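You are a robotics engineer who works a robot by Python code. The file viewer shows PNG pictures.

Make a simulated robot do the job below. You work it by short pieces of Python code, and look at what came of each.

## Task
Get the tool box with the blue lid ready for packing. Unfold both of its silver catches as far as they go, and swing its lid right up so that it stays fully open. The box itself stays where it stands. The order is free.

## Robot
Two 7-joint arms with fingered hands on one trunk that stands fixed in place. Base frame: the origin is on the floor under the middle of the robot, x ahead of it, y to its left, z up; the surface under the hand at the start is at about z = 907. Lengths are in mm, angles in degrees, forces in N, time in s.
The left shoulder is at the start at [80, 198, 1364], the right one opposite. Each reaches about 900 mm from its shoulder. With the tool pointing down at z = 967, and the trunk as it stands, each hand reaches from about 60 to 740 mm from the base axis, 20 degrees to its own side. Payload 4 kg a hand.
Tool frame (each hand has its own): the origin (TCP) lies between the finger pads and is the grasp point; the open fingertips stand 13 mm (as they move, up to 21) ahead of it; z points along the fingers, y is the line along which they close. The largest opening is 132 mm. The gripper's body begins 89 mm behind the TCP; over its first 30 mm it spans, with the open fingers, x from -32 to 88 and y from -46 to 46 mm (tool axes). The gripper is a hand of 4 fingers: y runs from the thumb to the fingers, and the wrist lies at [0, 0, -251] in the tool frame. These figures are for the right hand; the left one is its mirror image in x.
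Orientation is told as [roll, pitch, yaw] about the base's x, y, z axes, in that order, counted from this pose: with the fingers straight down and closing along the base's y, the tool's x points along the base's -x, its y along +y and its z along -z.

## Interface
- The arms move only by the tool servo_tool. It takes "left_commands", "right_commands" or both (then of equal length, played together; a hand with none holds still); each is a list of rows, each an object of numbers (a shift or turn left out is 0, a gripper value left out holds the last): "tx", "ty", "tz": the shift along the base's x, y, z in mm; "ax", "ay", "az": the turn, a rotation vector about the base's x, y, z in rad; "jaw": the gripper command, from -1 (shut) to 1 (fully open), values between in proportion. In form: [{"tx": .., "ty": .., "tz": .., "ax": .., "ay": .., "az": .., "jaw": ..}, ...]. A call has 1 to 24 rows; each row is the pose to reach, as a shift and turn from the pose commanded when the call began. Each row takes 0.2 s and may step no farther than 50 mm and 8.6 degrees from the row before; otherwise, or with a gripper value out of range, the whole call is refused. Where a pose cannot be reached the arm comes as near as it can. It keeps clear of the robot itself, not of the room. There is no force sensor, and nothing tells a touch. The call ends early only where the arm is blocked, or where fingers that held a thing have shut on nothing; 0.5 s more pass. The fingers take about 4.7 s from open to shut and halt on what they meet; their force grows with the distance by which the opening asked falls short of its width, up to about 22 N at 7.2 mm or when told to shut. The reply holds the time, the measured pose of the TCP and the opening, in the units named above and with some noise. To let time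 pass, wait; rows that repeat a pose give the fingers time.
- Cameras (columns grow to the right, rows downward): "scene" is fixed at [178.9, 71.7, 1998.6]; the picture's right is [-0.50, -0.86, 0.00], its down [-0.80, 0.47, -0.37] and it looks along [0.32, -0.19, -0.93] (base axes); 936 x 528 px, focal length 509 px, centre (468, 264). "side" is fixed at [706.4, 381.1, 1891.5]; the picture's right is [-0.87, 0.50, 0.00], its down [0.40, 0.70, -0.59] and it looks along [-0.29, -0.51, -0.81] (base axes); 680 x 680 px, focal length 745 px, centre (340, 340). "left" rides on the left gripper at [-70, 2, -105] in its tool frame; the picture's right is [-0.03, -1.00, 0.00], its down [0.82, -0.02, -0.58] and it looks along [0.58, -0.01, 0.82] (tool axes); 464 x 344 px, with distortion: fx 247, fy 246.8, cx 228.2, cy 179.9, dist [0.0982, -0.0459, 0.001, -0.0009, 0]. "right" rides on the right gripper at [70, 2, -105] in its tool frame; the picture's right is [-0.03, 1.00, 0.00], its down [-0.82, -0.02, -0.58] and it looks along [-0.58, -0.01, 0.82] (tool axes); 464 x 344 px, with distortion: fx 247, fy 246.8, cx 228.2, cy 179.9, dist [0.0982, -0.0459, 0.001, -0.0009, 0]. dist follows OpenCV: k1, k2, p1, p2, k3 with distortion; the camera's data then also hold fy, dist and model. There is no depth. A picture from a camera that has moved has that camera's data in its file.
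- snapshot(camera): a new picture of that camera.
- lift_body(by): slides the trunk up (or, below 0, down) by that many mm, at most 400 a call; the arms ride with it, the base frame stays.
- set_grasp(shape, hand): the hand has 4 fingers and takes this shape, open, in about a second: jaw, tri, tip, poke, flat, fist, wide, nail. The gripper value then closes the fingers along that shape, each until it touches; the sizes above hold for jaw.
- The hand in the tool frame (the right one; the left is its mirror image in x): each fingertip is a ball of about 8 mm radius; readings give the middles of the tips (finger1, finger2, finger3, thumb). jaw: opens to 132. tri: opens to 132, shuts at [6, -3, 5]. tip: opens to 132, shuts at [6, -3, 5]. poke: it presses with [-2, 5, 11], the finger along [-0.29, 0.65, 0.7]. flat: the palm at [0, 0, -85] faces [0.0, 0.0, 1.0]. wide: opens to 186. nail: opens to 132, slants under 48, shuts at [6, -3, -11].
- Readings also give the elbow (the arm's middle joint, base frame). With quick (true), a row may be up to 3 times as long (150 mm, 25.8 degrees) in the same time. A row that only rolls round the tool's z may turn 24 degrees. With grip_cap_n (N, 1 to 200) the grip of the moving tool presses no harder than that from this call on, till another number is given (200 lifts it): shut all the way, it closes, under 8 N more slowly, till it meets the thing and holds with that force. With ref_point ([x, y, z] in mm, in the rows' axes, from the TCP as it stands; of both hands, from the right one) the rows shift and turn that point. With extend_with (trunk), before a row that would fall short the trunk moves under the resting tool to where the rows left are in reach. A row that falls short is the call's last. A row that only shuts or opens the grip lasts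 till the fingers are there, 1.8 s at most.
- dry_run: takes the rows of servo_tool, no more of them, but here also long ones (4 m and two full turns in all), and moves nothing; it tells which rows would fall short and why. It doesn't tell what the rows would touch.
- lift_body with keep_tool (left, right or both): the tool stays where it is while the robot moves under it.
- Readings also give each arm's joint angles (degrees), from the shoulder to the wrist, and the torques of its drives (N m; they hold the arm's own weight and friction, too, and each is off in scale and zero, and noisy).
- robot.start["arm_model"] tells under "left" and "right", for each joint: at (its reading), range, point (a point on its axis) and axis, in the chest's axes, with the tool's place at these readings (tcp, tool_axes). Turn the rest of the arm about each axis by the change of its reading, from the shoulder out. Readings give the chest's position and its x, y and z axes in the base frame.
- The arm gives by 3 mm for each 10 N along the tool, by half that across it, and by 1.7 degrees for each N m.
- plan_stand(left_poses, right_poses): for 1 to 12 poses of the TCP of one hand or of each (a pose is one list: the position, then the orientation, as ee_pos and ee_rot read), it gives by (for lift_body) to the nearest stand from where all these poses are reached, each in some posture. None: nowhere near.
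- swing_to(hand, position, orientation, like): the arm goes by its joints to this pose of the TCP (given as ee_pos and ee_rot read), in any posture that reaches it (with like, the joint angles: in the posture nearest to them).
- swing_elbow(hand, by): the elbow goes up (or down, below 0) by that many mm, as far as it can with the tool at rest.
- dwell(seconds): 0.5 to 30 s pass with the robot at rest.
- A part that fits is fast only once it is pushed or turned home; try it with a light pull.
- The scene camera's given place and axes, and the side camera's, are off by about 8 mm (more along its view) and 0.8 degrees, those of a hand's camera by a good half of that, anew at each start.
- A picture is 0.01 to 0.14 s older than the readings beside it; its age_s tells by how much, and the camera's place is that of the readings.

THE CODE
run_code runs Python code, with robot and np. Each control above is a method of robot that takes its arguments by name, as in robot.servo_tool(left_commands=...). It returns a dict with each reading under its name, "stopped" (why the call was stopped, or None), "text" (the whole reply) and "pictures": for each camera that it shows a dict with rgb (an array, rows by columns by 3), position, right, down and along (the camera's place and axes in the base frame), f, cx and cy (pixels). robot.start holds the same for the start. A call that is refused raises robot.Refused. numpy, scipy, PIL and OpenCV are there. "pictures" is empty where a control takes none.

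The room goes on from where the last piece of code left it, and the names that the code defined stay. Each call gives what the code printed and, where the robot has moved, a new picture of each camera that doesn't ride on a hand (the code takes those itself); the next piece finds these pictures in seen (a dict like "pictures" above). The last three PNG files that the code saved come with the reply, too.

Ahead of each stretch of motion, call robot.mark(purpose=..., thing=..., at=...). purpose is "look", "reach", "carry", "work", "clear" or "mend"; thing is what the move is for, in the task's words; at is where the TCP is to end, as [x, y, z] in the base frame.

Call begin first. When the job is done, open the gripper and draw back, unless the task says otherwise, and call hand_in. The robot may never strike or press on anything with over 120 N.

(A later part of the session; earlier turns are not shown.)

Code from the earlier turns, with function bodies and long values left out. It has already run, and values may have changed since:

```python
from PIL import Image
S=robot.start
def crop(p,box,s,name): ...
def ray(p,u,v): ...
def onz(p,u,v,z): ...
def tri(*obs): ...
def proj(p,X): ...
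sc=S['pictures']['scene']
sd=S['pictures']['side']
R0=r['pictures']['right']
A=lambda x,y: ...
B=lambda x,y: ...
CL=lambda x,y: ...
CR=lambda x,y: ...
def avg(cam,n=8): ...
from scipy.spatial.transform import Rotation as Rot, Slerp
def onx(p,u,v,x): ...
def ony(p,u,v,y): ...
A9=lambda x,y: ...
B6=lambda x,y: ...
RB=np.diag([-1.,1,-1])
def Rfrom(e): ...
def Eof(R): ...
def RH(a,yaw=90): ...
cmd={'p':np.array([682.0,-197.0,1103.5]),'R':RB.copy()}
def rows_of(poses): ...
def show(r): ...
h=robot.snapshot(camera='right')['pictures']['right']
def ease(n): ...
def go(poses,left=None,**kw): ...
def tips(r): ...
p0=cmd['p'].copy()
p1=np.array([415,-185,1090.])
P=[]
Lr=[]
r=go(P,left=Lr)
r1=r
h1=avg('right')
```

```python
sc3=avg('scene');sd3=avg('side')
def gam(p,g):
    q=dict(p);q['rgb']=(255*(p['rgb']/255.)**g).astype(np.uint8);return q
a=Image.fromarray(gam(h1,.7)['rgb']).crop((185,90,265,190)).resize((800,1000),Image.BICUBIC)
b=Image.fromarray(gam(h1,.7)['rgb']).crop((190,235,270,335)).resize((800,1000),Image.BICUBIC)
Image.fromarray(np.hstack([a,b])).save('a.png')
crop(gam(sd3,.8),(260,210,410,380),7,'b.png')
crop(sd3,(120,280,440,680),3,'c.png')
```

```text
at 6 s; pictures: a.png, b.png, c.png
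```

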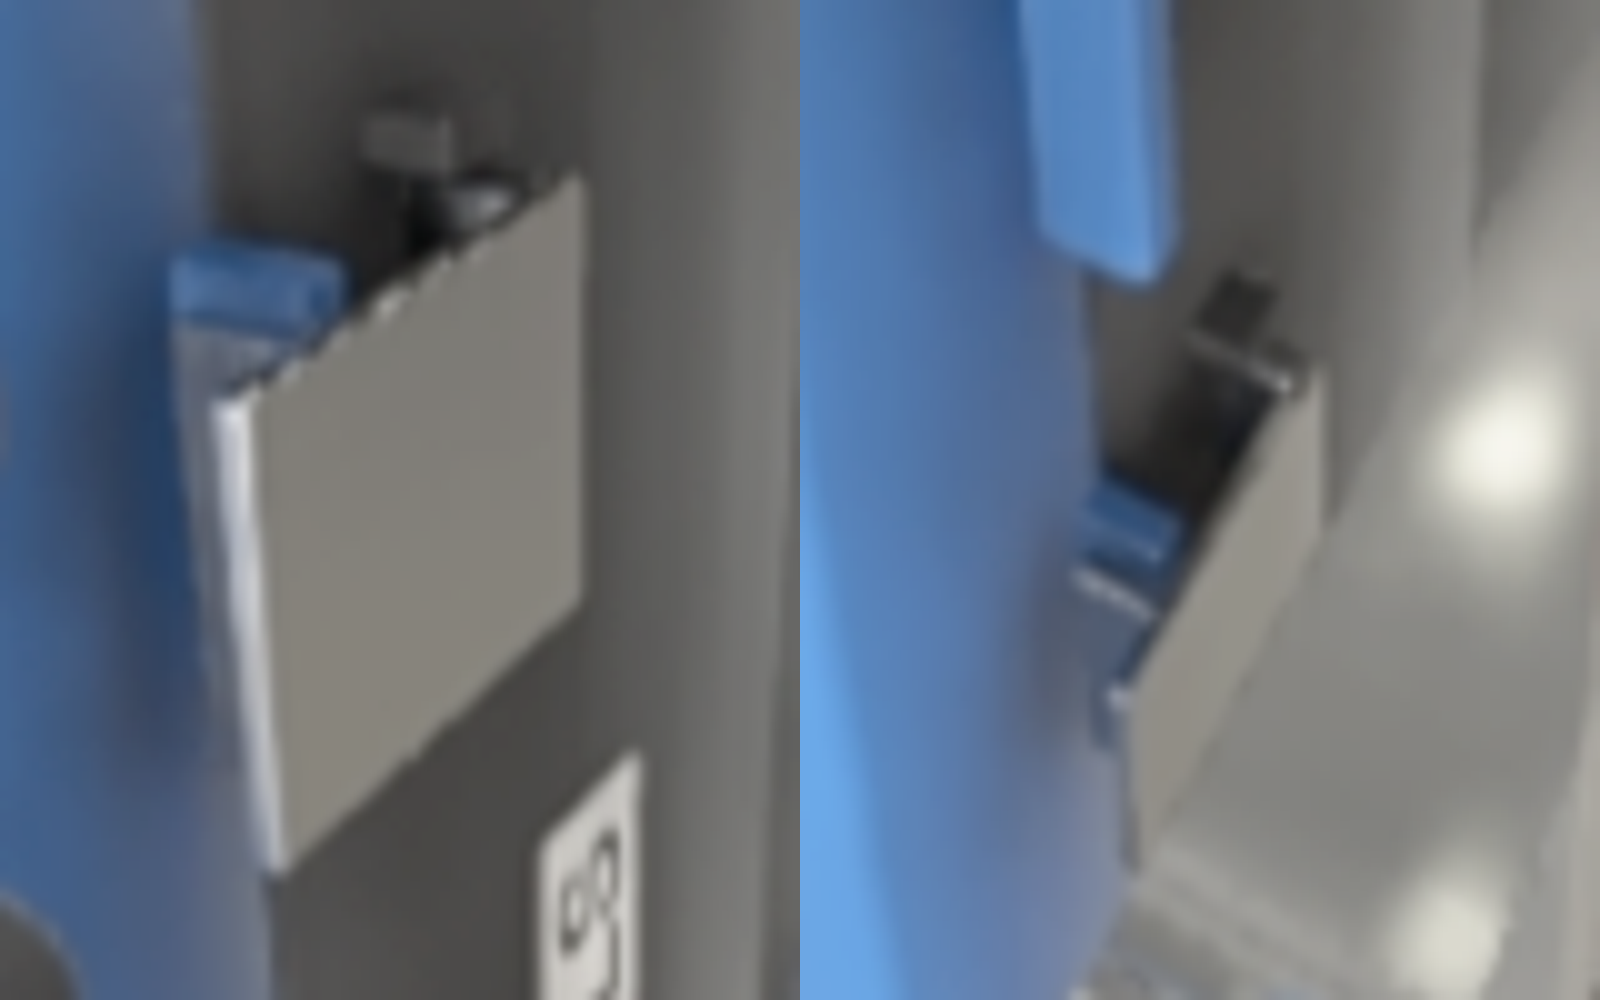

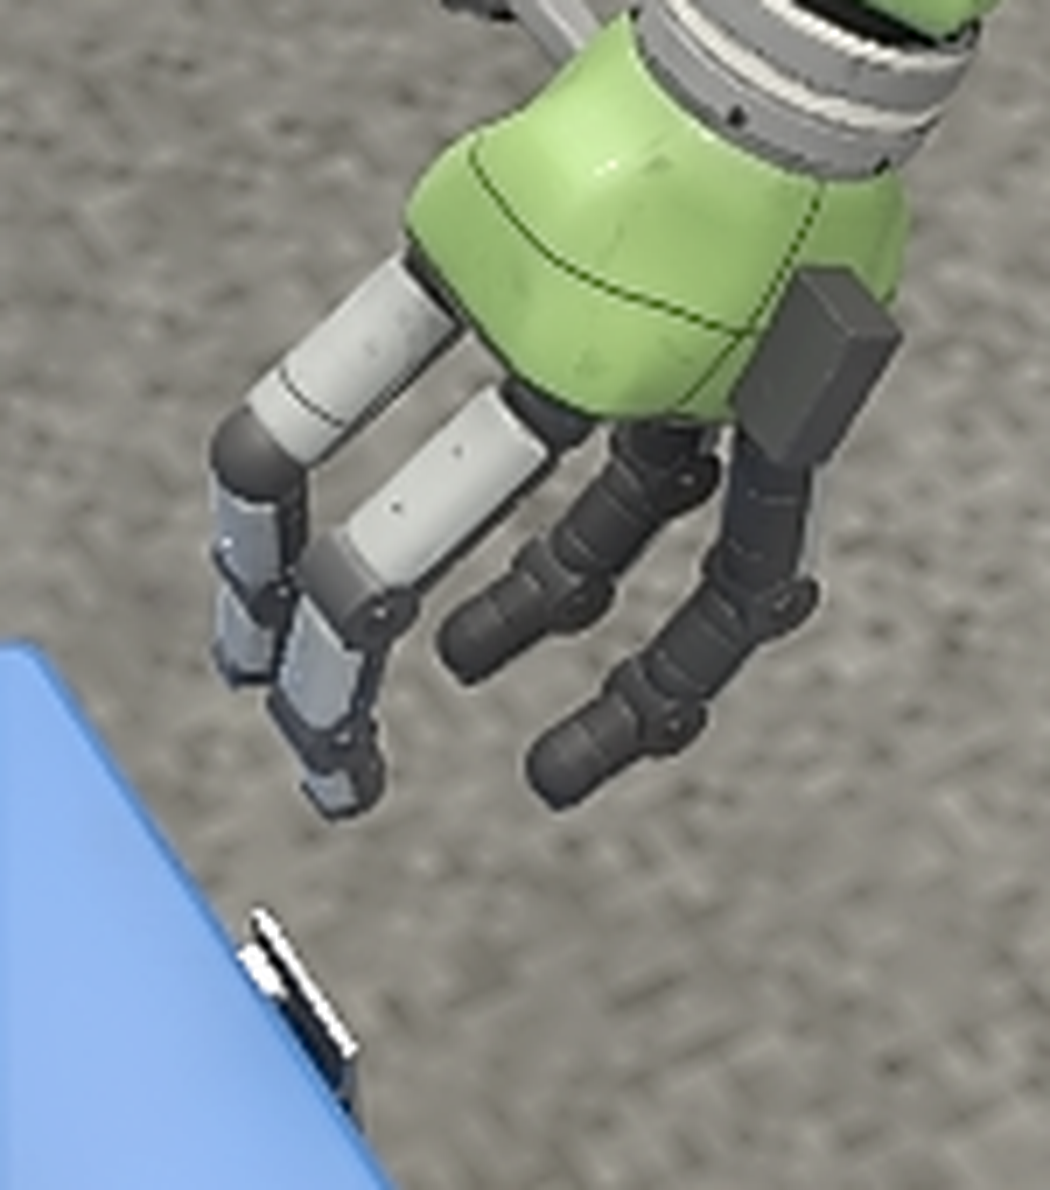

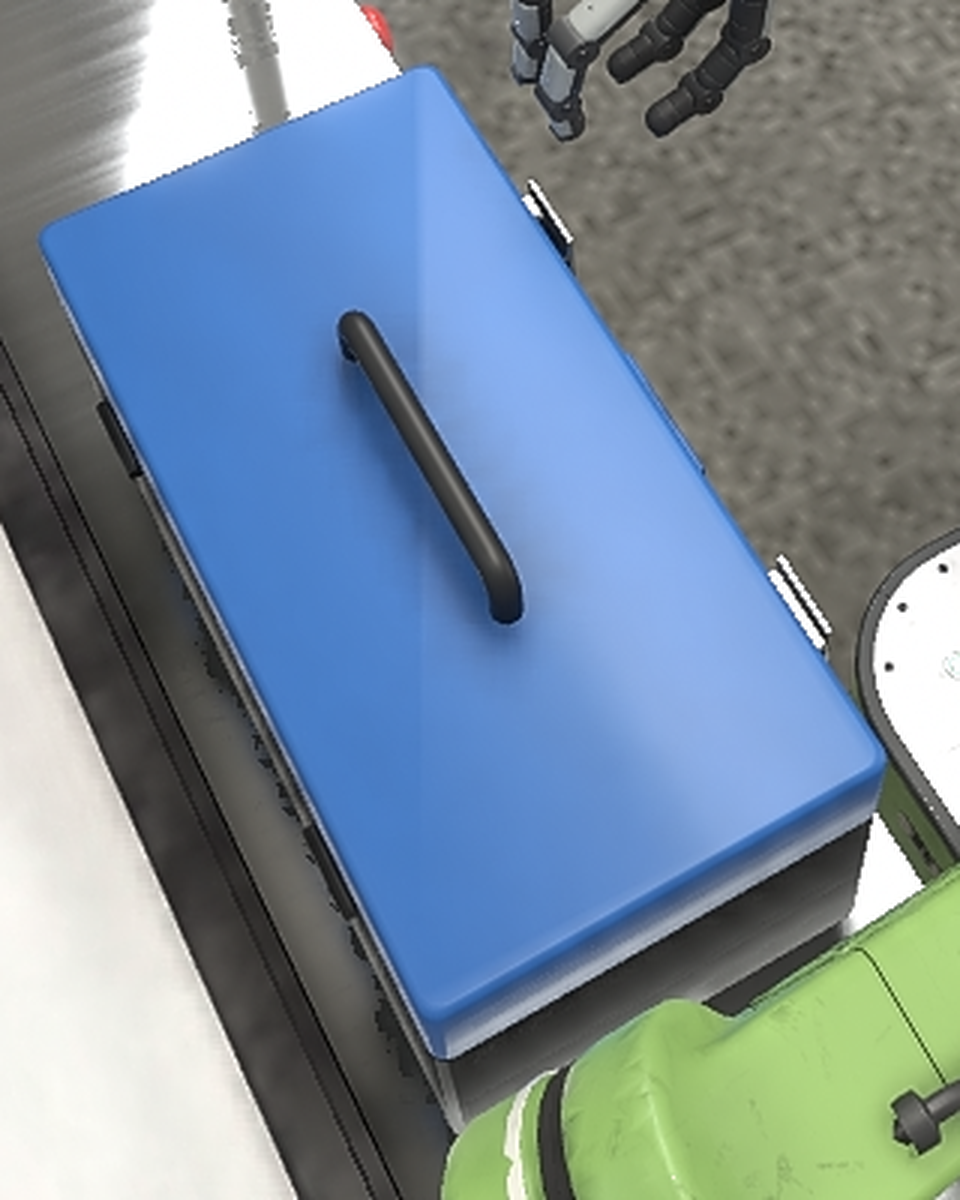

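```python
from scipy.optimize import least_squares
H10=lambda x,y:(185+x/10-.5,90+y/10-.5)
HL10=lambda x,y:(190+(x-800)/10-.5,235+y/10-.5)
H3=lambda x,y:(x/3-.5,y/3-.5)
S7=lambda x,y:(260+x/7-.5,210+y/7-.5)
S3=lambda x,y:(120+x/3-.5,280+y/3-.5)
names=dict(x0=472,y0=-51,psi=0,dp=17,zt=1048,zb=992,yc=112,hw=20,dl=16,zl=1032,hl=35,zh=1098,hh=68,xh=100)
def W(q,u,v,z):
    c,s=np.cos(np.radians(q['psi'])),np.sin(np.radians(q['psi']))
    return np.array([q['x0']+c*u-s*v,q['y0']+s*u+c*v,z])
def pl(side,e,top): return lambda q:W(q,-q['dp'],side*q['yc']+e*q['hw'],q['zt'] if top else q['zb'])
def lp(e,outer): return lambda q:W(q,-q['dl'] if outer else 0,e*q['hl'],q['zl'])
def fx(X): return lambda q:np.array(X)
T1=tips(r1);T0=tips(S)
TL=np.array(S['left_ee_pos'])+np.array(S['left_fingertips'])*[-1,1,-1]
OBS=[('h',h1,pl(-1,-1,1),H10(247,397),.5),('h',h1,pl(-1,1,1),H10(290,874),.5),('h',h1,pl(-1,-1,0),H10(582,172),.5),('h',h1,pl(-1,1,0),H10(583,603),.5),
('h',h1,pl(1,-1,1),HL10(1133,692),.7),('h',h1,pl(1,1,1),HL10(1143,872),1.2),('h',h1,pl(1,-1,0),HL10(1325,360),.7),('h',h1,pl(1,1,0),HL10(1322,535),1.2),
('h',h1,lp(-1,1),H3(665,646),.8),('h',h1,lp(-1,0),H3(630,637),.8),('h',h1,lp(1,1),HL10(1150,288),.8),('h',h1,lp(1,0),HL10(1040,238),.8),
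('h',h1,fx(T1[3]),H3(503,390),1),('h',h1,fx(T1[0]),H3(858,380),1),('h',h1,fx(T1[2]),H3(540,572),1),('h',h1,fx(T1[1]),H3(832,568),1),
('c',sc,pl(1,1,1),A9(138,725)[1:],.6),('c',sc,pl(1,-1,1),A9(312,632)[1:],.6),('c',sc,pl(1,1,0),A9(175,778)[1:],.6),('c',sc,pl(1,-1,0),A9(335,692)[1:],.6),
('c',sc,pl(-1,1,1),A9(1057,228)[1:],.6),('c',sc,pl(-1,-1,1),A9(1217,138)[1:],.6),('c',sc,pl(-1,1,0),A9(1057,300)[1:],.6),('c',sc,pl(-1,-1,0),A9(1205,222)[1:],.6),
('c',sc,lp(1,1),A9(548,508)[1:],.6),('c',sc,lp(-1,1),A9(830,362)[1:],.6),('c',sc,lp(1,0),A9(522,458)[1:],.6),('c',sc,lp(-1,0),A9(795,312)[1:],.6),
('c',sc,fx(T0[0]),A(570,158)[1:],1),('c',sc,fx(T0[1]),A(535,103)[1:],1),('c',sc,fx(TL[2]),A(120,381)[1:],1),('c',sc,fx(TL[3]),A(92,320)[1:],1),
('s',sd,pl(-1,-1,1),S7(263,907),.5),('s',sd,pl(-1,1,1),S7(357,1050),.5),('s',sd,pl(1,-1,1),B6(664,870)[1:],.5),('s',sd,pl(1,1,1),S3(832,630),.6),
('s',sd,lp(1,1),B6(510,703)[1:],.7),('s',sd,lp(-1,1),B6(358,465)[1:],.7),
('s',sd,fx(T1[0]),S7(470,648),.7),('s',sd,fx(T1[1]),S7(560,773),.7),('s',sd,fx(T1[2]),S7(345,785),1),('s',sd,fx(T0[0]),B(113,415)[1:],1),('s',sd,fx(T0[1]),B(28,452)[1:],1)]
def adj(p,d):
    M=np.array([p['right'],p['down'],p['along']]).T
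    M2=M@Rot.from_rotvec(np.radians(d[3:])).as_matrix()
    q=dict(p);q['position']=p['position']+M@d[:3];q['right'],q['down'],q['along']=M2.T;return q
PR={'h':[2.5,2.5,3.5,.35,.35,.35],'c':[5,5,8,.5,.5,.5],'s':[5,5,8,.5,.5,.5]}
def unpack(x):
    q=dict(zip(names,x));n=len(names);return q,{k:x[n+6*i:n+6*i+6] for i,k in enumerate('hcs')}
def res(x):
    q,D=unpack(x);o=[]
    for k,p,f,uv,s in OBS: o+=list((proj(adj(p,D[k]),f(q))-uv)/s)
    for k in D:o+=list(D[k]/PR[k])
    o+=[(q[k]-names[k])/100 for k in names]
    return np.array(o)
def fit():
    global Q,DD
    f=least_squares(res,np.r_[list(names.values()),np.zeros(18)])
    Q,DD=unpack(f.x);sg=np.sqrt(np.diag(np.linalg.inv(f.jac.T@f.jac)))
    print({k:(round(v,1),round(s,1)) for (k,v),s in zip(Q.items(),sg)});print({k:v.round(2) for k,v in DD.items()});print(f.fun[:2*len(OBS)].round(1))
fit()
hc=adj(h1,DD['h']);scc=adj(sc,DD['c']);sdc=adj(sd,DD['s'])
yr=pl(-1,-1,1)(Q)[1];yl=pl(1,-1,1)(Q)[1]
print('plate top R',pl(-1,-1,1)(Q),'L',pl(1,-1,1)(Q))
print('inner top',ony(hc,*H10(215,403),yr),ony(hc,*HL10(1110,688),yl))
print('hinge',ony(hc,*H10(490,190),yr),ony(hc,*HL10(1285,362),yl))
print('hook end',ony(hc,*H10(178,325),yr),ony(hc,*HL10(1075,570),yl),ony(hc,*HL10(1155,612),yl))
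print('lid corners',tri((scc,*A(85,415)[1:]),(sdc,*S3(428,1012))),tri((scc,*A(250,757)[1:]),(sdc,*S3(883,762))),tri((scc,486,169),(sdc,*S3(40,232))))
print('lid hinges',[onz(sdc,*S3(*u),1025).round(1) for u in [(103,403),(137,475),(308,828),(350,917)]])
print('lid bottom corner',ony(sdc,*S3(445,1060),148),ony(sdc,*S3(870,820),148))
# finger joints in tool frame
Rt=Rfrom(r1['right_ee_rot']);pt=np.array(r1['right_ee_pos'])
def intool(u,v,x):
    o,d=ray(hc,u,v);o=Rt.T@(o-pt);d=Rt.T@d;return (o+d*(x-o[0])/d[0]).round(1)
print('DIP',intool(*H3(395,398),28),intool(*H3(1003,370),28),intool(*H3(420,600),-8),intool(*H3(952,592),-8),'PIP',intool(*H3(1222,495),29))
```

```text
{'x0': (np.float64(468.3), np.float64(0.8)), 'y0': (np.float64(-50.3), np.float64(0.5)), 'psi': (np.float64(0.1), np.float64(0.2)), 'dp': (np.float64(17.5), np.float64(0.6)), 'zt': (np.float64(1047.8), np.float64(0.6)), 'zb': (np.float64(997.4), np.float64(1.0)), 'yc': (np.float64(112.7), np.float64(0.3)), 'hw': (np.float64(20.1), np.float64(0.2)), 'dl': (np.float64(13.7), np.float64(0.7)), 'zl': (np.float64(1032.9), np.float64(0.8)), 'hl': (np.float64(35.5), np.float64(0.4)), 'zh': (np.float64(1098.0), np.float64(100.0)), 'hh': (np.float64(68.0), np.float64(100.0)), 'xh': (np.float64(100.0), np.float64(100.0))}
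{'h': array([ 2.8 ,  1.73, -0.48, -0.1 , -0.15,  0.01]), 'c': array([ 1.85,  1.25,  2.14, -0.15, -0.13, -0.72]), 's': array([ 1.590e+00, -2.730e+00, -1.466e+01,  1.100e-01, -1.000e-02,
       -2.500e-01])}
[ 0.2 -0.2 -1.  -0.   0.3 -0.4 -0.6 -0.5 -0.6  0.3 -0.2 -0.4 -0.3  0.5
  0.   0.2  0.8  2.1  0.6  0.1 -0.2 -0.7  0.8 -0.7  1.4 -0.2 -1.1  0.8
 -0.9  1.3  1.5 -1.5  1.1 -0.3  0.3  0.   0.1  0.   0.4 -0.3  1.1  0.1
  0.4  1.2 -0.8  0.5 -0.5 -0.  -0.4  0.3 -0.2 -0.9 -1.  -0.2  0.6 -1.1
 -0.3  0.1  0.1  0.6 -0.7  0.  -1.2  0.6  0.5  0.6  0.5  0.3  0.2 -0.3
  0.7  0.7  0.3  0.  -1.  -0.2 -0.4  0.2 -0.8 -0.8 -0.1 -0.7 -0.8 -0.7
  0.2 -0.1]
plate top R [ 450.97732335 -183.18712032 1047.84765778] L [ 450.62372861   42.28109239 1047.84765778]
inner top [ 452.4 -183.2 1049.9] [ 453.    42.3 1048.3]
hinge [ 455.7 -183.2 1004.9] [455.2  42.3 999.7]
hook end [ 462.5 -183.2 1039.7] [ 464.5   42.3 1038. ] [ 453.    42.3 1037.7]
lid corners (array([ 665.5,  146. , 1076.8]), [0.1, 0.1]) (array([ 471.1,  147.4, 1074.4]), [0.3, 0.3]) (array([ 666.1, -252.3, 1070.5]), [0.1, 0.1])
lid hinges [array([ 672.3, -183.6, 1025. ]), array([ 672.7, -141.5, 1025. ]), array([ 672.9,   42.4, 1025. ]), array([ 673.3,   83.2, 1025. ])]
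lid bottom corner [ 664.6  148.  1017.3] [ 471.4  148.  1012.9]
DIP [ 28.  -34.8 -19.1] [ 28.   40.9 -15. ] [ -8.  -41.5 -14.5] [ -8.   41.1 -15. ] PIP [ 29.   48.8 -46.8]
at 6 s; pictures: none, as the robot has not moved
```

```python
def tcp_for_far(ball,a,w):   # ball: middle between the two far (thumb side) tips
    return np.array(ball,float)-RH(a)@np.array([0,-(w/2+7.8),5.])
def off(r): return np.array(r['right_ee_pos'])-cmd['p']
o=off(r)
tgt=tcp_for_far([458,-163,1064],48,40)-o
p0=cmd['p'].copy();print(p0,tgt)
P=[(p0+(tgt-p0)*s,RH(30+18*s),None) for s in ease(6)]
print(robot.dry_run(right_commands=rows_of(P))['text'])
robot.mark(purpose='reach',thing='right silver catch',at=(tgt+o).round(0).tolist())
r=go(P);r2=r
h2=avg('right'); crop(gam(h2,.75),(0,0,464,344),3,'a.png');crop(gam(h2,.7),(130,80,270,230),8,'b.png')
```

```text
[ 415. -185. 1090.] [ 438.68244502 -160.8        1047.28622688]
every row is in reach
right fingertips at the last pose, as now bent (base frame): [[421.0, -180.0, 1024.0], [421.0, -144.0, 1024.0], [458.0, -144.0, 1065.0], [458.0, -180.0, 1065.0]]
stopped None
time_s 8.0
left_ee_pos [659.3, 296.3, 1119.9]
right_ee_pos [436.3, -160.6, 1049.5]
right_ee_rot [-48.0, -0.1, 89.9]
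right_width 40.2
right_shape tip
right_fingertips [[18.2, 27.2, 5.2], [-17.5, 27.7, 5.3], [-18.5, -28.0, 4.6], [18.4, -27.5, 5.2]]
right_joint angles [-12.3, -44.1, 38.1, 131.4, 142.6, 93.5, -17.7]
right_joint torques [-0.8, 0.22, 7.22, 6.78, -0.24, -0.53, -0.12]
right_elbow [-15.5, -219.3, 1069.8]
chest position [2.6, 0.9, 1361.5]
err [-2.4  0.2  2.2] [ 0.1 -0.  -0.1]
tips [[421.9, -178.7, 1025.8], [421.7, -143.0, 1025.4], [458.5, -142.2, 1067.3], [458.5, -179.1, 1066.4]]
at 8 s; pictures: scene, side, a.png, b.png
```

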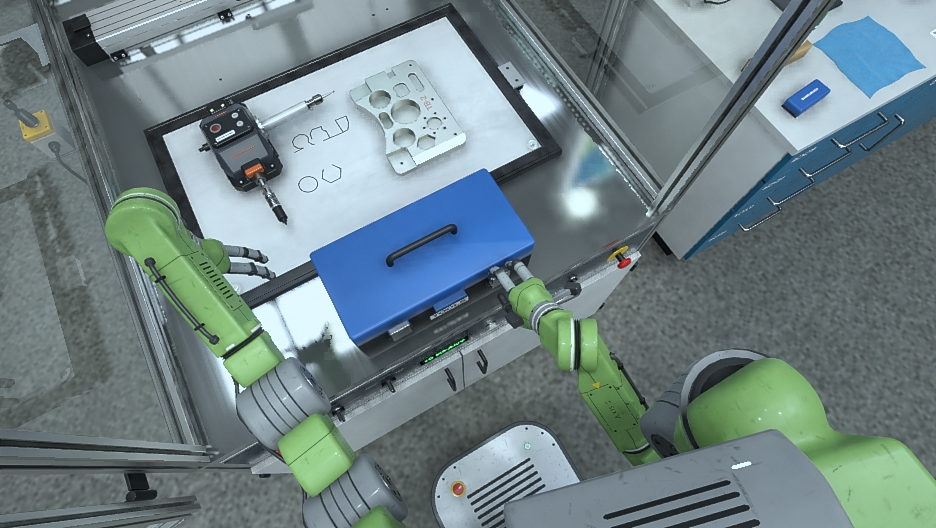

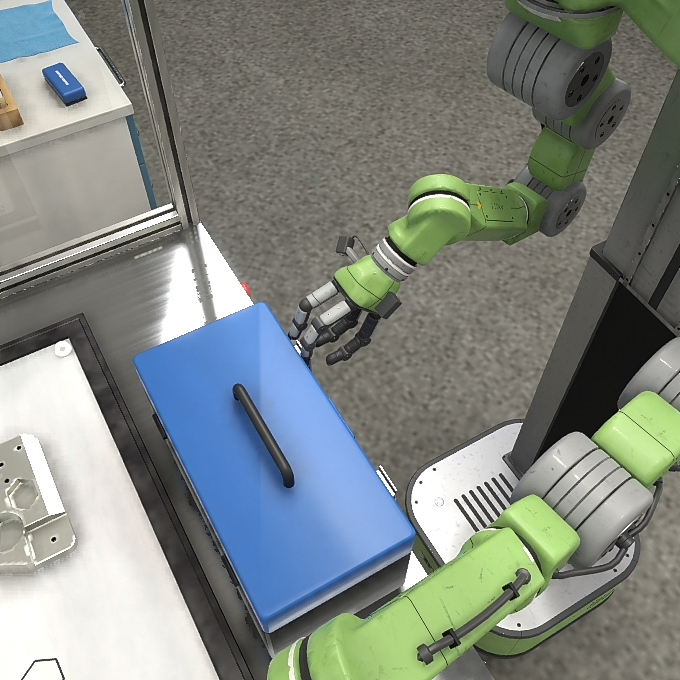

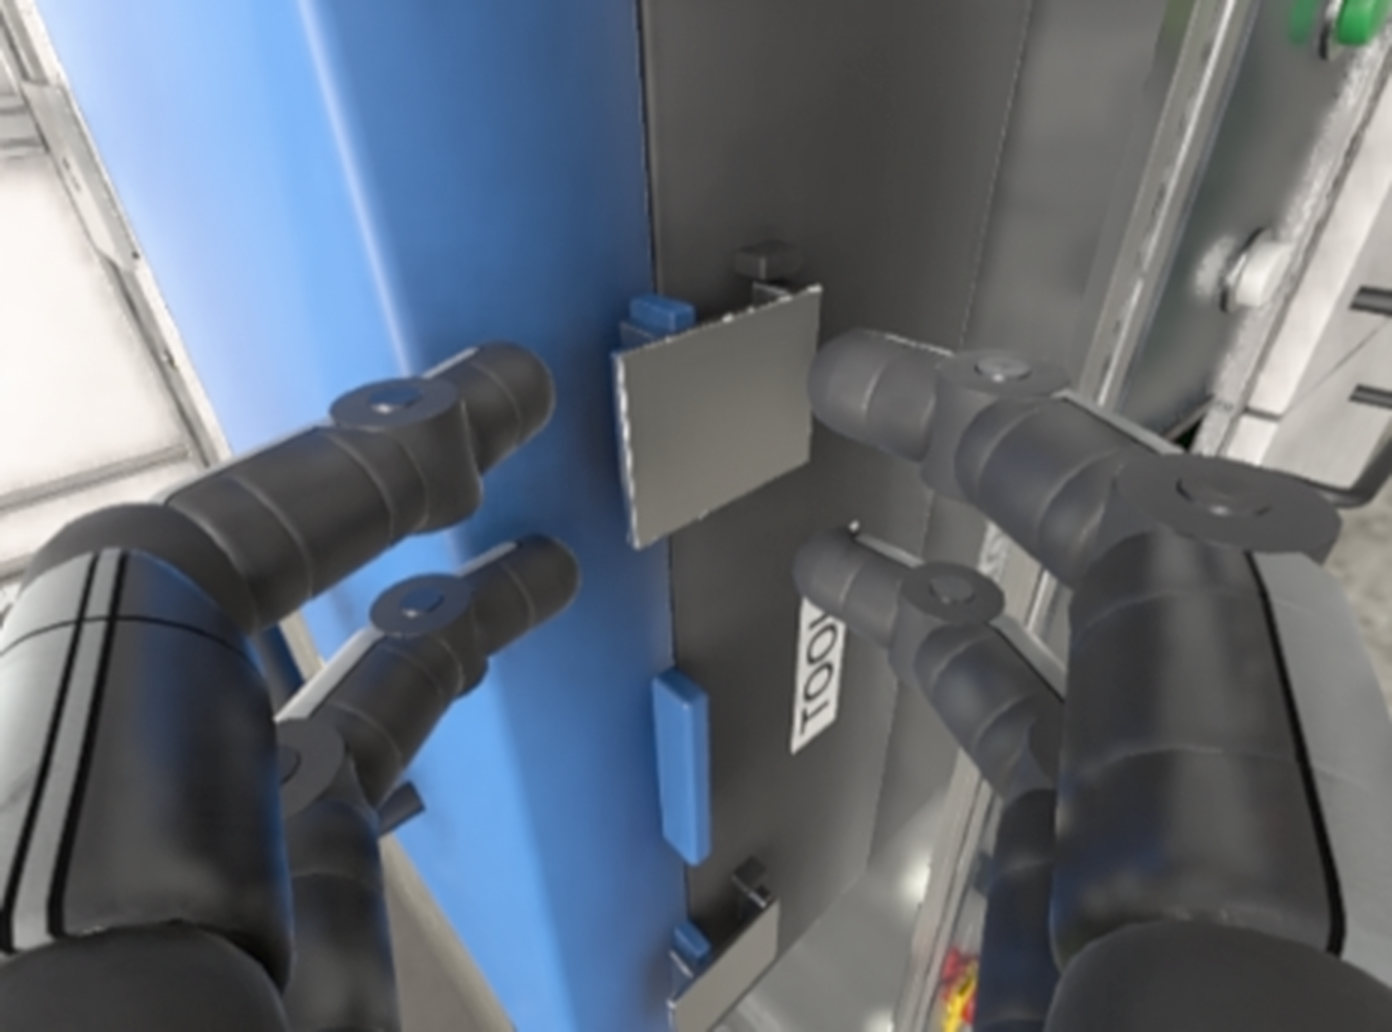

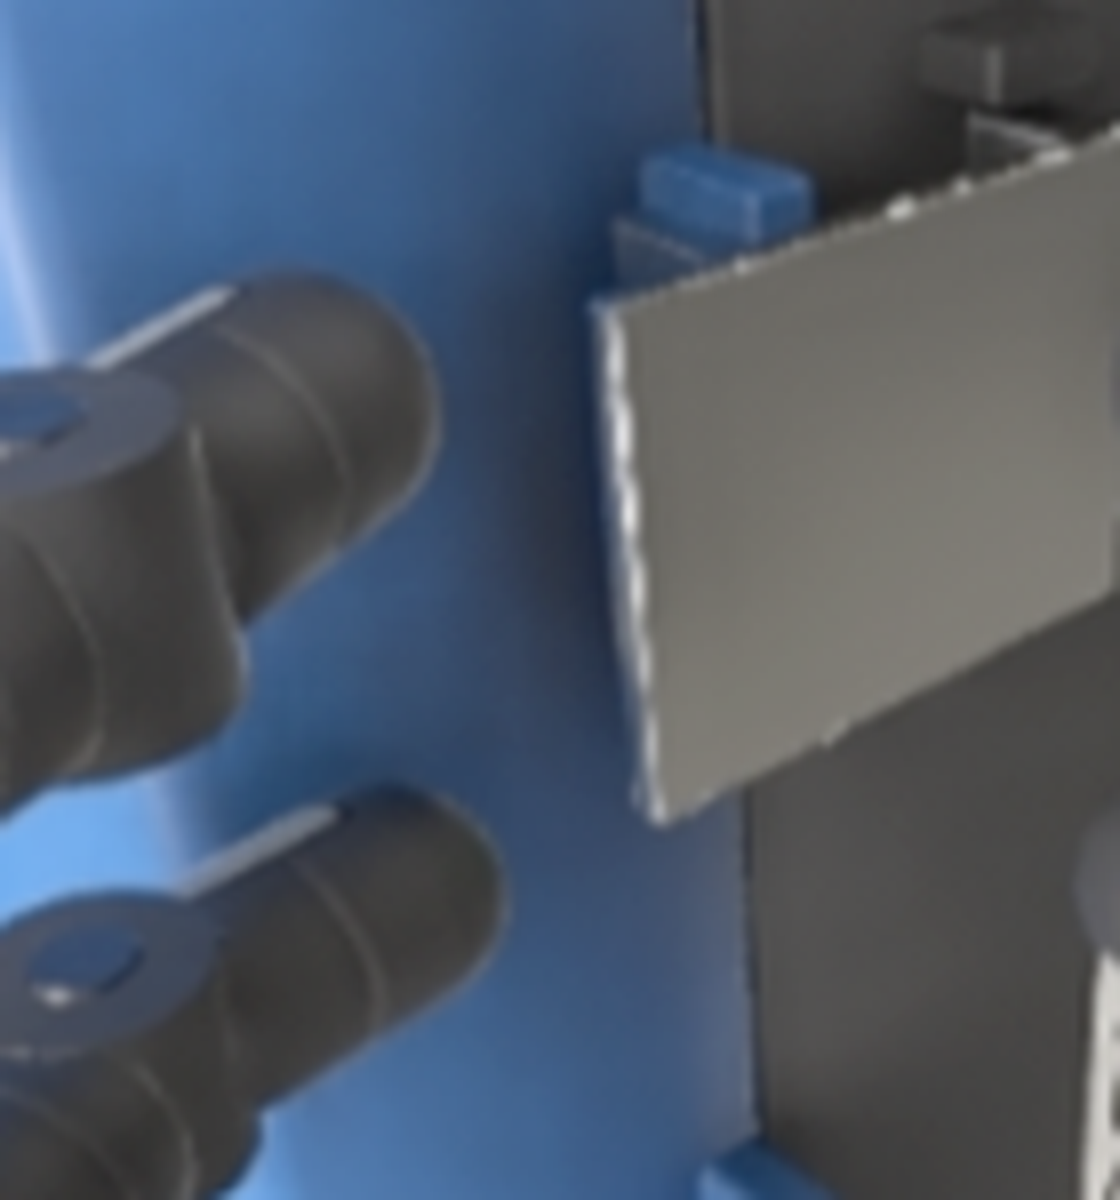

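```python
H8=lambda x,y:(130+x/8-.5,80+y/8-.5)
OBS+=[('h',h2,pl(-1,-1,1),H8(624,298),.6),('h',h2,pl(-1,1,1),H8(667,826),.6),('h',h2,pl(-1,-1,0),H3(823,286),.7),('h',h2,pl(-1,1,0),H3(808,461),.7),
('h',h2,pl(1,-1,1),H3(675,1001),1),('h',h2,pl(1,-1,0),H3(778,898),1),
('h',h2,lp(-1,1),H3(693,704),1),('h',h2,lp(-1,0),H3(654,676),1),('h',h2,lp(1,1),H3(698,866),1),('h',h2,lp(1,0),H3(663,835),1)]
fit()
hc2=adj(h2,DD['h']);hc=adj(h1,DD['h'])
yr=pl(-1,-1,1)(Q)[1];yl=pl(1,-1,1)(Q)[1]
print('plate top R',pl(-1,-1,1)(Q),'L',pl(1,-1,1)(Q))
print('inner top',ony(hc2,*H8(595,298),yr),'hook end',ony(hc2,*H8(617,218),yr),'foot',ony(hc2,*H8(970,115),yr),ony(hc2,*H8(1060,150),yr))
print('lip bottom',ony(hc2,*H3(708,692),-86),ony(hc2,*H3(668,668),-86))
print('seam',onx(hc2,*H3(648,150),Q['x0']),onx(hc2,*H3(672,620),Q['x0']))
print(h2['position'],np.array(r2['right_ee_pos'])+Rfrom(r2['right_ee_rot'])@[70,2,-105])
crop(gam(h2,.6),(205,210,285,344),9,'a.png')
```

```text
{'x0': (np.float64(469.3), np.float64(0.6)), 'y0': (np.float64(-50.2), np.float64(0.5)), 'psi': (np.float64(0.0), np.float64(0.2)), 'dp': (np.float64(17.5), np.float64(0.5)), 'zt': (np.float64(1043.0), np.float64(0.4)), 'zb': (np.float64(990.0), np.float64(0.6)), 'yc': (np.float64(112.8), np.float64(0.3)), 'hw': (np.float64(20.4), np.float64(0.2)), 'dl': (np.float64(14.3), np.float64(0.6)), 'zl': (np.float64(1027.7), np.float64(0.5)), 'hl': (np.float64(35.3), np.float64(0.3)), 'zh': (np.float64(1098.0), np.float64(100.0)), 'hh': (np.float64(68.0), np.float64(100.0)), 'xh': (np.float64(100.0), np.float64(100.0))}
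{'h': array([-0.1 ,  4.1 , -0.99,  1.05,  0.98,  0.66]), 'c': array([ 2.42,  1.21,  3.51, -0.21, -0.18, -0.61]), 's': array([  1.89,  -2.49, -16.1 ,   0.  ,  -0.03,   0.07])}
[ 3.1 -2.2  1.1 -1.7  1.4 -1.   0.2 -1.8 -0.6  0.8 -0.3  0.5 -0.4 -1.
 -0.1 -0.2  1.8  1.4  1.  -0.4  0.4 -1.   0.7 -0.9  2.2  0.7 -1.3  0.9
 -0.6  2.6  1.5 -1.4  1.1 -0.4  0.6 -0.3  0.4  0.3  1.  -0.2  0.7  0.1
  0.3  0.9 -1.3  1.1 -0.7  0.4  0.1  0.5 -0.3 -0.5 -0.8 -0.4  0.4 -1.1
 -0.4 -0.5  0.   0.  -0.8 -0.2 -1.3  0.4 -0.1  2.1  0.4  2.2 -0.4 -0.3
  0.6  1.1  0.5  0.2 -0.5  0.7 -0.5 -1.9 -0.9 -3.  -0.1 -2.1 -0.  -1.5
  1.1 -0.8 -1.7  1.6 -1.7  1.  -2.1  0.2 -1.3  0.2 -1.1  2.4 -0.5  0.2
 -1.5 -0.1 -0.6 -0.2 -1.2  0.4  0.2  0.6]
plate top R [ 451.81752933 -183.48939412 1042.97493788] L [ 451.78016327   42.20887166 1042.97493788]
inner top [ 453.9 -183.5 1043. ] hook end [ 465.2 -183.5 1032. ] foot [ 463.8 -183.5  996.8] [ 452.3 -183.5  999.3]
lip bottom [ 454.   -86.  1021.6] [ 468.   -86.  1023.1]
seam [ 469.3 -210.  1019.6] [ 469.3 -100.1 1019.7]
[ 356.5 -230.9 1115.6] [ 356.80927071 -230.58129301 1118.15014628]
at 8 s; pictures: a.png
```

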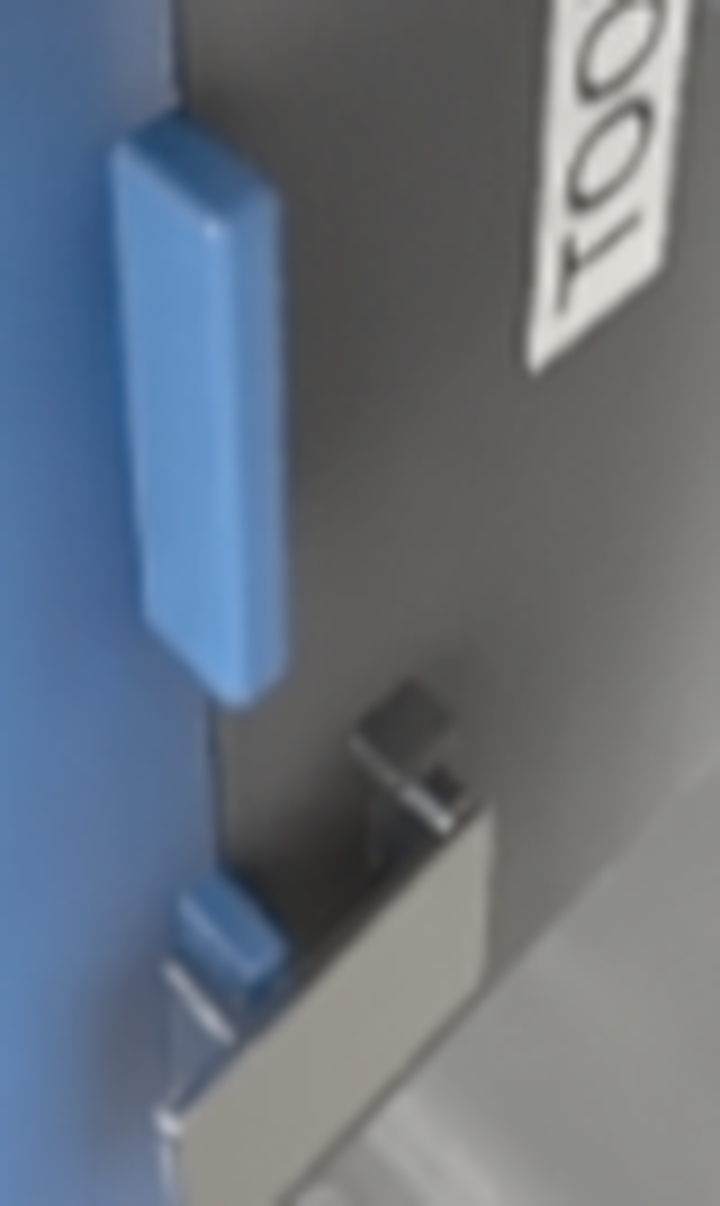

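```python
for i in range(4):
    s=robot.snapshot(camera='right');p=s['pictures']['right'];print(p['position'],p['along'],p['right'])
print(s['text'])
print(h1['position'],np.array(r1['right_ee_pos'])+Rfrom(r1['right_ee_rot'])@[70,2,-105])
print(R0['position'],np.array(S['right_ee_pos'])+Rfrom(S['right_ee_rot'])@[70,2,-105])
for h,rr in((R0,S),(h1,r1),(h2,r2)):
    Rr=Rfrom(rr['right_ee_rot']);print((Rr.T@(h['position']-rr['right_ee_pos'])).round(1),(Rr.T@h['along']).round(4),(Rr.T@h['right']).round(4))
print(robot.dry_run(right_commands=[dict(tx=0)])['text'])
sd4=avg('side');sc4=avg('scene')
crop(gam(sd4,.7),(270,270,390,390),9,'a.png');crop(gam(sc4,.7),(470,245,560,335),11,'b.png')
```

```text
[ 356.5 -230.9 1115.6] [ 0.6171  0.5771 -0.5349] [-0.6696  0.0282 -0.7422]
[ 356.5 -230.9 1115.6] [ 0.6171  0.5771 -0.5349] [-0.6696  0.0282 -0.7422]
[ 356.5 -230.9 1115.6] [ 0.6171  0.5771 -0.5349] [-0.6696  0.0282 -0.7422]
[ 356.5 -230.9 1115.6] [ 0.6171  0.5771 -0.5349] [-0.6696  0.0282 -0.7422]
taken
[ 360.9 -254.9 1179.2] [ 358.04752323 -257.45129217 1179.30487305]
[ 612.7 -195.5 1207.7] [ 611.89661596 -194.62217603 1209.2       ]
[  69.2    1.1 -103.5] [-0.5774 -0.0159  0.8163] [-2.720e-02  9.997e-01  2.000e-04]
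[  67.5   -0.4 -103.5] [-0.5764 -0.0152  0.8171] [-0.0248  0.9996  0.0011]
[  70.3    4.1 -103.5] [-0.5772 -0.014   0.8164] [-0.0257  0.9997 -0.001 ]
every row is in reach
right fingertips at the last pose, as now bent (base frame): [[421.0, -180.0, 1024.0], [421.0, -144.0, 1024.0], [458.0, -144.0, 1065.0], [458.0, -180.0, 1065.0]]
at 8 s; pictures: scene, side, a.png, b.png
```

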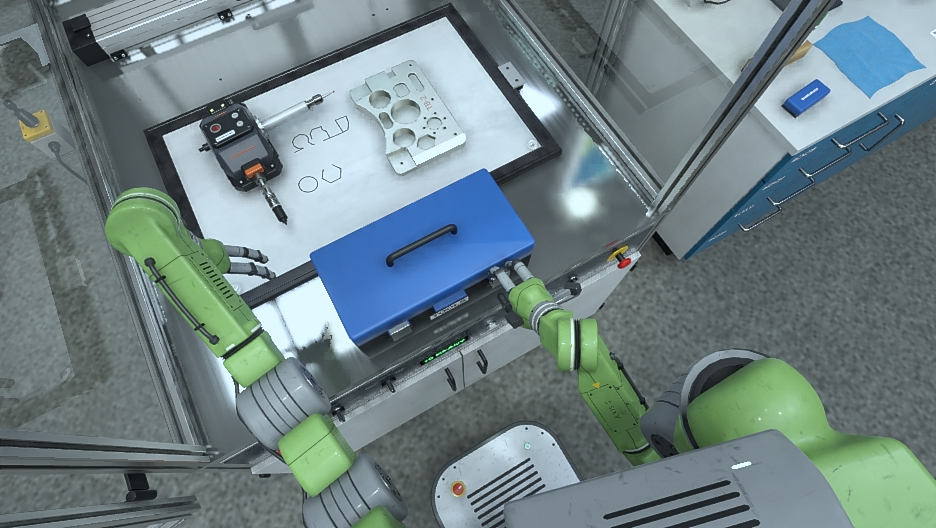

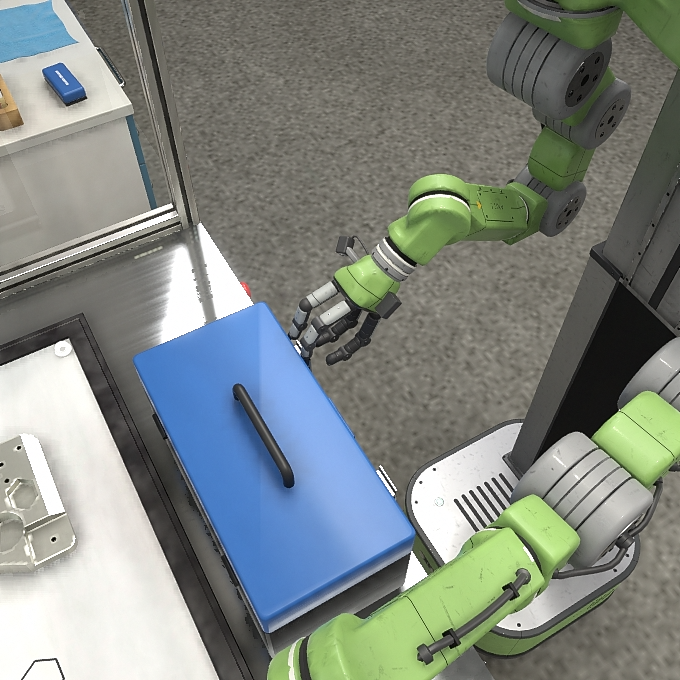

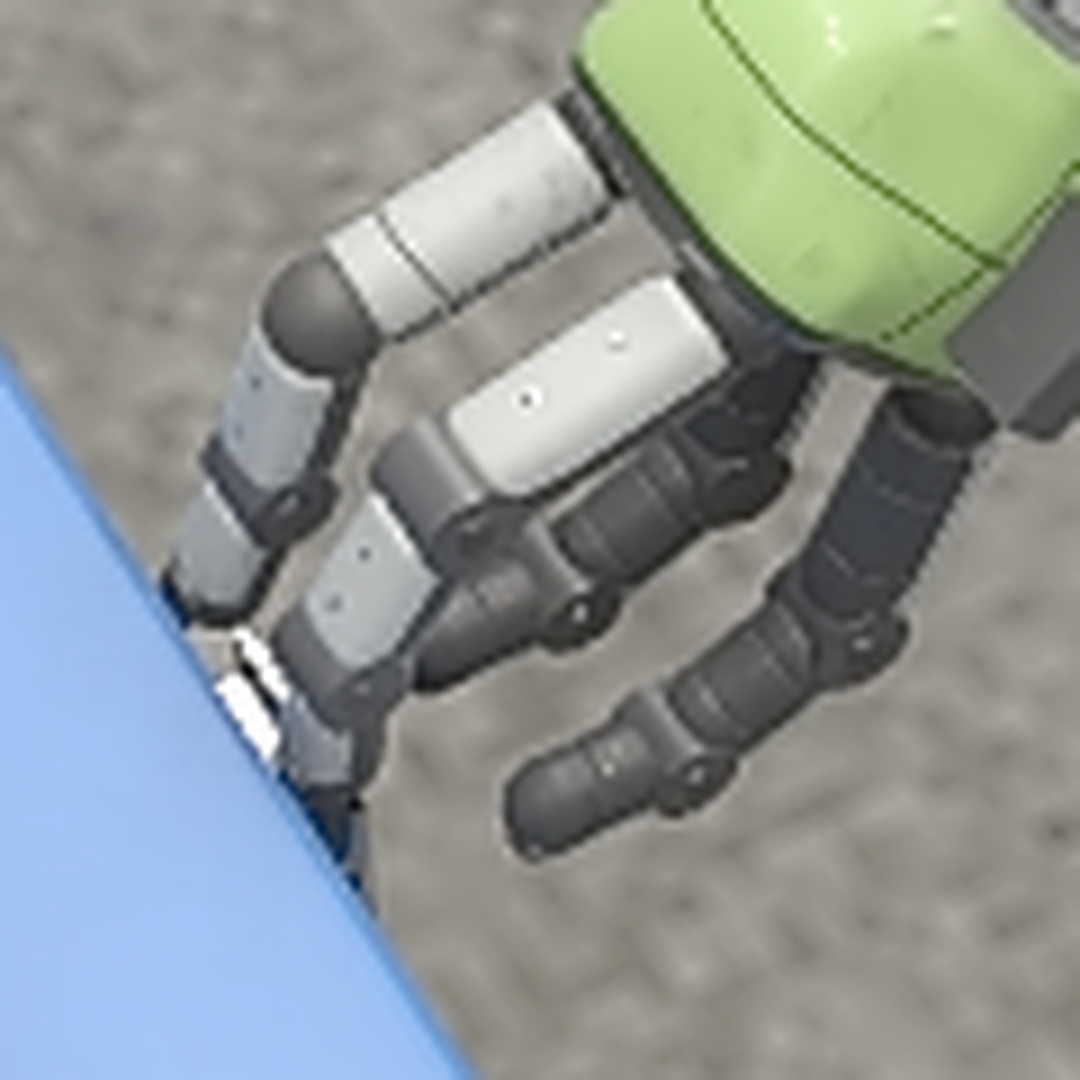

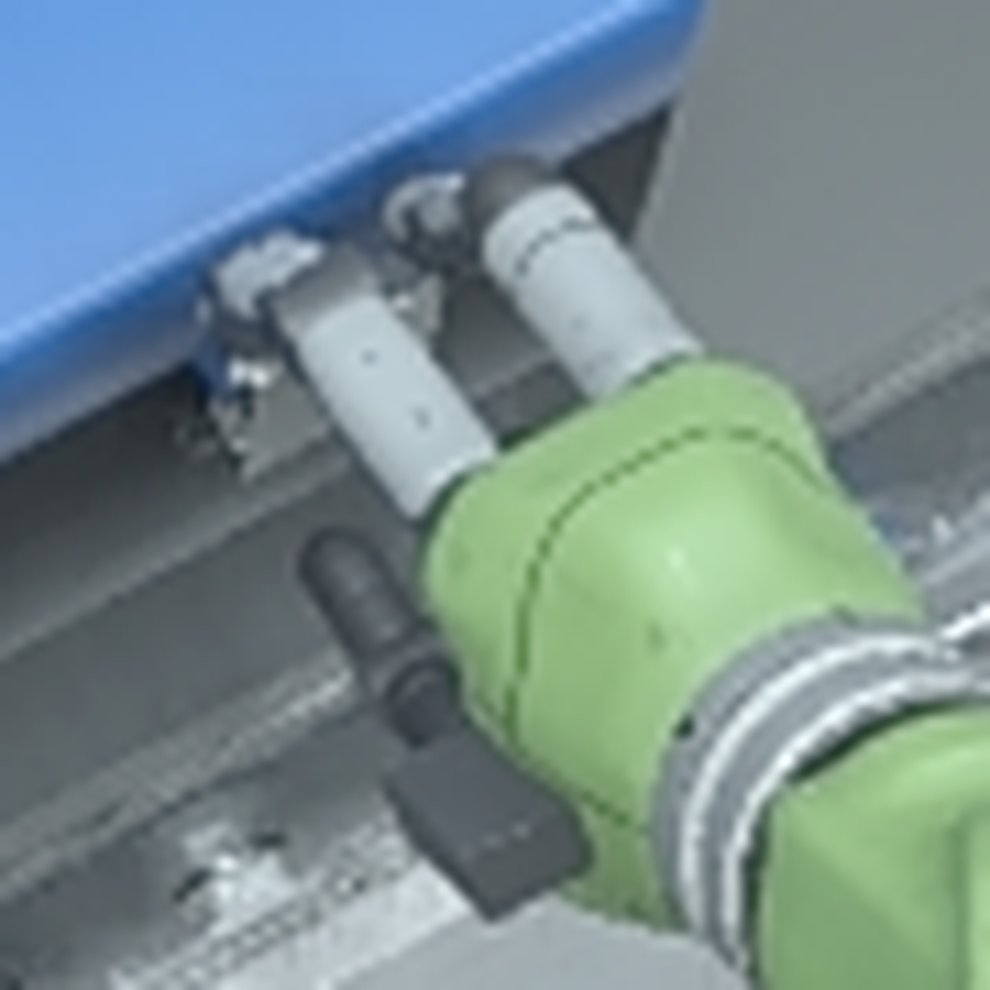

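```python
CAMT=np.array([69.3,1.7,-104.]); al=np.array([-.577,-.015,.8166]);rt=np.array([-.0259,.9997,0.0001]);al/=np.linalg.norm(al);rt-=al*(rt@al);rt/=np.linalg.norm(rt);dn=np.cross(al,rt)
def hcam(p,R,base=h1):
    q=dict(base);q['position']=p+R@CAMT;q['along']=R@al;q['right']=R@rt;q['down']=R@dn;return q
def pose_est(h,rr):
    R=Rfrom(rr['right_ee_rot']);return .5*(np.array(rr['right_ee_pos'])+h['position']-R@CAMT),R
views=[(h1,*pose_est(h1,r1)),(h2,*pose_est(h2,r2))]
TT=np.array([[18,27.7,5],[-18,27.7,5],[-18,-27.7,5],[18,-27.7,5.]])
S9=lambda x,y:(270+x/9-.5,270+y/9-.5)
keep=[o for i,o in enumerate(OBS) if i not in (12,13,14,15,38,39,40)]
tipH=[(TT[3],H3(503,392)),(TT[0],H3(858,380)),(TT[2],H3(540,572)),(TT[1],H3(832,568))]
tipS=[(0,0,S7(470,648)),(0,1,S7(560,773)),(0,2,S7(345,785)),(1,1,S9(548,810)),(1,0,S9(445,648)),(1,3,S9(210,582))]
def res2(x):
    q,D=unpack(x);E=x[len(names)+18:].reshape(-1,6);o=[]
    PV=[(v[1]+e[:3],Rot.from_rotvec(np.radians(e[3:])).as_matrix()@v[2]) for v,e in zip(views,E)]
    cams={id(v[0]):adj(hcam(*pv),D['h']) for v,pv in zip(views,PV)};cams[id(sc)]=adj(sc,D['c']);cams[id(sd)]=adj(sd,D['s'])
    for k,p,f,uv,s in keep: o+=list((proj(cams[id(p)],f(q))-uv)/s)
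    ct=adj(hcam(np.zeros(3),np.eye(3)),D['h'])
    for X,uv in tipH:o+=list((proj(ct,X)-uv)/.8)
    for v,t,uv in tipS:o+=list((proj(cams[id(sd)],PV[v][0]+PV[v][1]@TT[t])-uv)/.6)
    for k in D:o+=list(D[k]/PR[k])
    o+=list((E/[1,1,1,.15,.15,.15]).ravel())
    o+=[(q[k]-names[k])/100 for k in names]
    return np.array(o)
def fit2():
    global Q,DD,EE
    f=least_squares(res2,np.r_[list(names.values()),np.zeros(18+6*len(views))])
    Q,DD=unpack(f.x);EE=f.x[len(names)+18:].reshape(-1,6)
    print({k:round(float(v),1) for k,v in Q.items()});print({k:v.round(2) for k,v in DD.items()});print(EE.round(2));print(f.fun[:2*(len(keep)+10)].round(1),f.cost)
fit2()
p2=views[1][1]+EE[1,:3];R2=Rot.from_rotvec(np.radians(EE[1,3:])).as_matrix()@views[1][2]
print('tcp',p2,p2-cmd['p'],'tips',p2+TT@R2.T)
hc2=adj(hcam(p2,R2),DD['h']);yr=pl(-1,-1,1)(Q)[1];yl=pl(1,-1,1)(Q)[1]
print('plate top R',pl(-1,-1,1)(Q),'L',pl(1,-1,1)(Q))
print('inner top',ony(hc2,*H8(595,298),yr),'hook end',ony(hc2,*H8(617,218),yr),'foot',ony(hc2,*H8(970,115),yr),ony(hc2,*H8(1060,150),yr))
G=lambda x,y:(205+x/9-.5,210+y/9-.5)
print('L hook',ony(hc2,*G(170,965),yl),ony(hc2,*G(230,1035),yl),'foot',ony(hc2,*G(402,785),yl),ony(hc2,*G(450,827),yl),'barrel',ony(hc2,*G(447,785),yl))
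```

```text
{'x0': 469.2, 'y0': -49.7, 'psi': -0.0, 'dp': 17.4, 'zt': 1047.5, 'zb': 997.1, 'yc': 112.3, 'hw': 20.1, 'dl': 14.0, 'zl': 1033.0, 'hl': 35.3, 'zh': 1098.0, 'hh': 68.0, 'xh': 100.0}
{'h': array([ 0.78,  3.36,  0.83,  0.07, -0.11,  0.04]), 'c': array([ 1.5 ,  1.28,  5.34, -0.14, -0.17, -0.62]), 's': array([  2.7 ,  -2.56, -11.77,   0.05,  -0.09,  -0.09])}
[[ 0.01  0.33 -0.58 -0.   -0.01 -0.05]
 [ 0.1  -0.08  0.97 -0.02  0.01 -0.01]]
[ 0.4 -0.3 -0.8 -0.3  0.3 -0.3 -0.7 -0.6 -0.6  0.2 -0.2 -0.5 -0.3  0.3
 -0.   0.1  0.9  2.4  0.4  0.3 -0.1 -0.5  0.6 -0.6  1.1 -0.4  0.3 -0.1
  0.1 -0.1  0.5 -0.4  1.   0.1  0.4  1.2 -0.8  0.6 -0.6  0.1 -0.2  0.3
 -0.2 -0.8 -1.  -0.3  0.5 -1.2 -0.1 -0.   0.3  0.5 -0.7  0.3 -1.2  0.9
  0.7  0.8  0.7  0.6  0.1 -0.2  0.6  0.9  0.6 -0.3 -0.5 -0.4 -0.9 -0.9
  0.1 -0.2 -0.2  0.6 -0.1  0.1 -0.3 -0.9  0.1  0.1 -0.   0.6 -0.1  0.4
 -0.9 -0.4  0.3 -0.7 -0.5 -0.3  1.2 -0.2  0.9  0.  -0.7  1.4 -0.8  0.1
  1.5 -0.9  0.1  0.4 -0.5 -0.6 -0.6 -0.9 -0.8 -0.7 -1.8 -0.3  1.5  0.9] 29.30848597026743
tcp [ 435.77351146 -161.19079684 1049.4133876 ] [-2.90893356 -0.39079684  2.12716072] tips [[ 420.91694902 -179.12725197 1025.4580932 ]
 [ 420.98624779 -143.12735709 1025.51068948]
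 [ 458.06074026 -143.25886819 1066.67650919]
 [ 457.99144149 -179.25876307 1066.62391292]]
plate top R [ 451.68976873 -182.14987749 1047.50316631] L [ 451.81388344   42.53500294 1047.50316631]
inner top [ 453.3 -182.1 1048.4] hook end [ 464.  -182.1 1038.4] foot [ 462.4 -182.1 1005.5] [ 451.7 -182.1 1007.4]
L hook [ 464.6   42.5 1037.9] [ 454.3   42.5 1037.8] foot [ 460.9   42.5 1002.8] [ 453.4   42.5 1002.2] barrel [457.2  42.5 998.7]
at 8 s; pictures: none, as the robot has not moved
```

```python
o=p2-cmd['p']
HG=np.array([455.5,1000.])
def arc(b,y,rad=47,n=6.8):
    b=np.radians(b);return np.array([HG[0]-rad*np.sin(b)+n*np.cos(b),y,HG[1]+rad*np.cos(b)+n*np.sin(b)])
y=-162.
balls=[[459.5,y,1061],[460.5,y,1055.5],[460.5,y,1051.5],[459.3,y,1048.5]]+[arc(b,y) for b in (8,14,22,31,41,51,61,70,76)]
P=[(tcp_for_far(b,48,40)-o,RH(48),None) for b in balls]
robot.mark(purpose='work',thing='right silver catch',at=(P[-1][0]+o).round(0).tolist())
r=go(P);r3=r
h3=avg('right'); crop(gam(h3,.75),(0,0,464,344),3,'a.png')
sd4=avg('side');crop(gam(sd4,.7),(270,290,390,410),8,'b.png')
```

```text
stopped None
time_s 11.0
left_ee_pos [659.2, 296.2, 1120.0]
right_ee_pos [389.7, -163.0, 999.3]
right_ee_rot [-48.0, -0.1, 89.9]
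right_width 39.2
right_shape tip
right_fingertips [[18.2, 27.2, 5.2], [-17.5, 27.7, 5.3], [-18.5, -28.0, 4.6], [18.4, -27.5, 5.2]]
right_joint angles [-16.3, -51.7, 26.2, 136.7, 145.1, 76.7, -4.7]
right_joint torques [-0.9, -1.31, 5.4, 6.87, -0.27, -0.65, -0.02]
right_elbow [-83.8, -245.2, 1091.6]
chest position [2.1, 0.8, 1361.5]
err [-2.4 -1.4  0.8] [ 0.1 -0.  -0.1]
tips [[375.3, -181.1, 975.6], [375.1, -145.4, 975.2], [411.9, -144.6, 1017.1], [411.9, -181.5, 1016.2]]
at 11 s; pictures: scene, side, a.png, b.png
```

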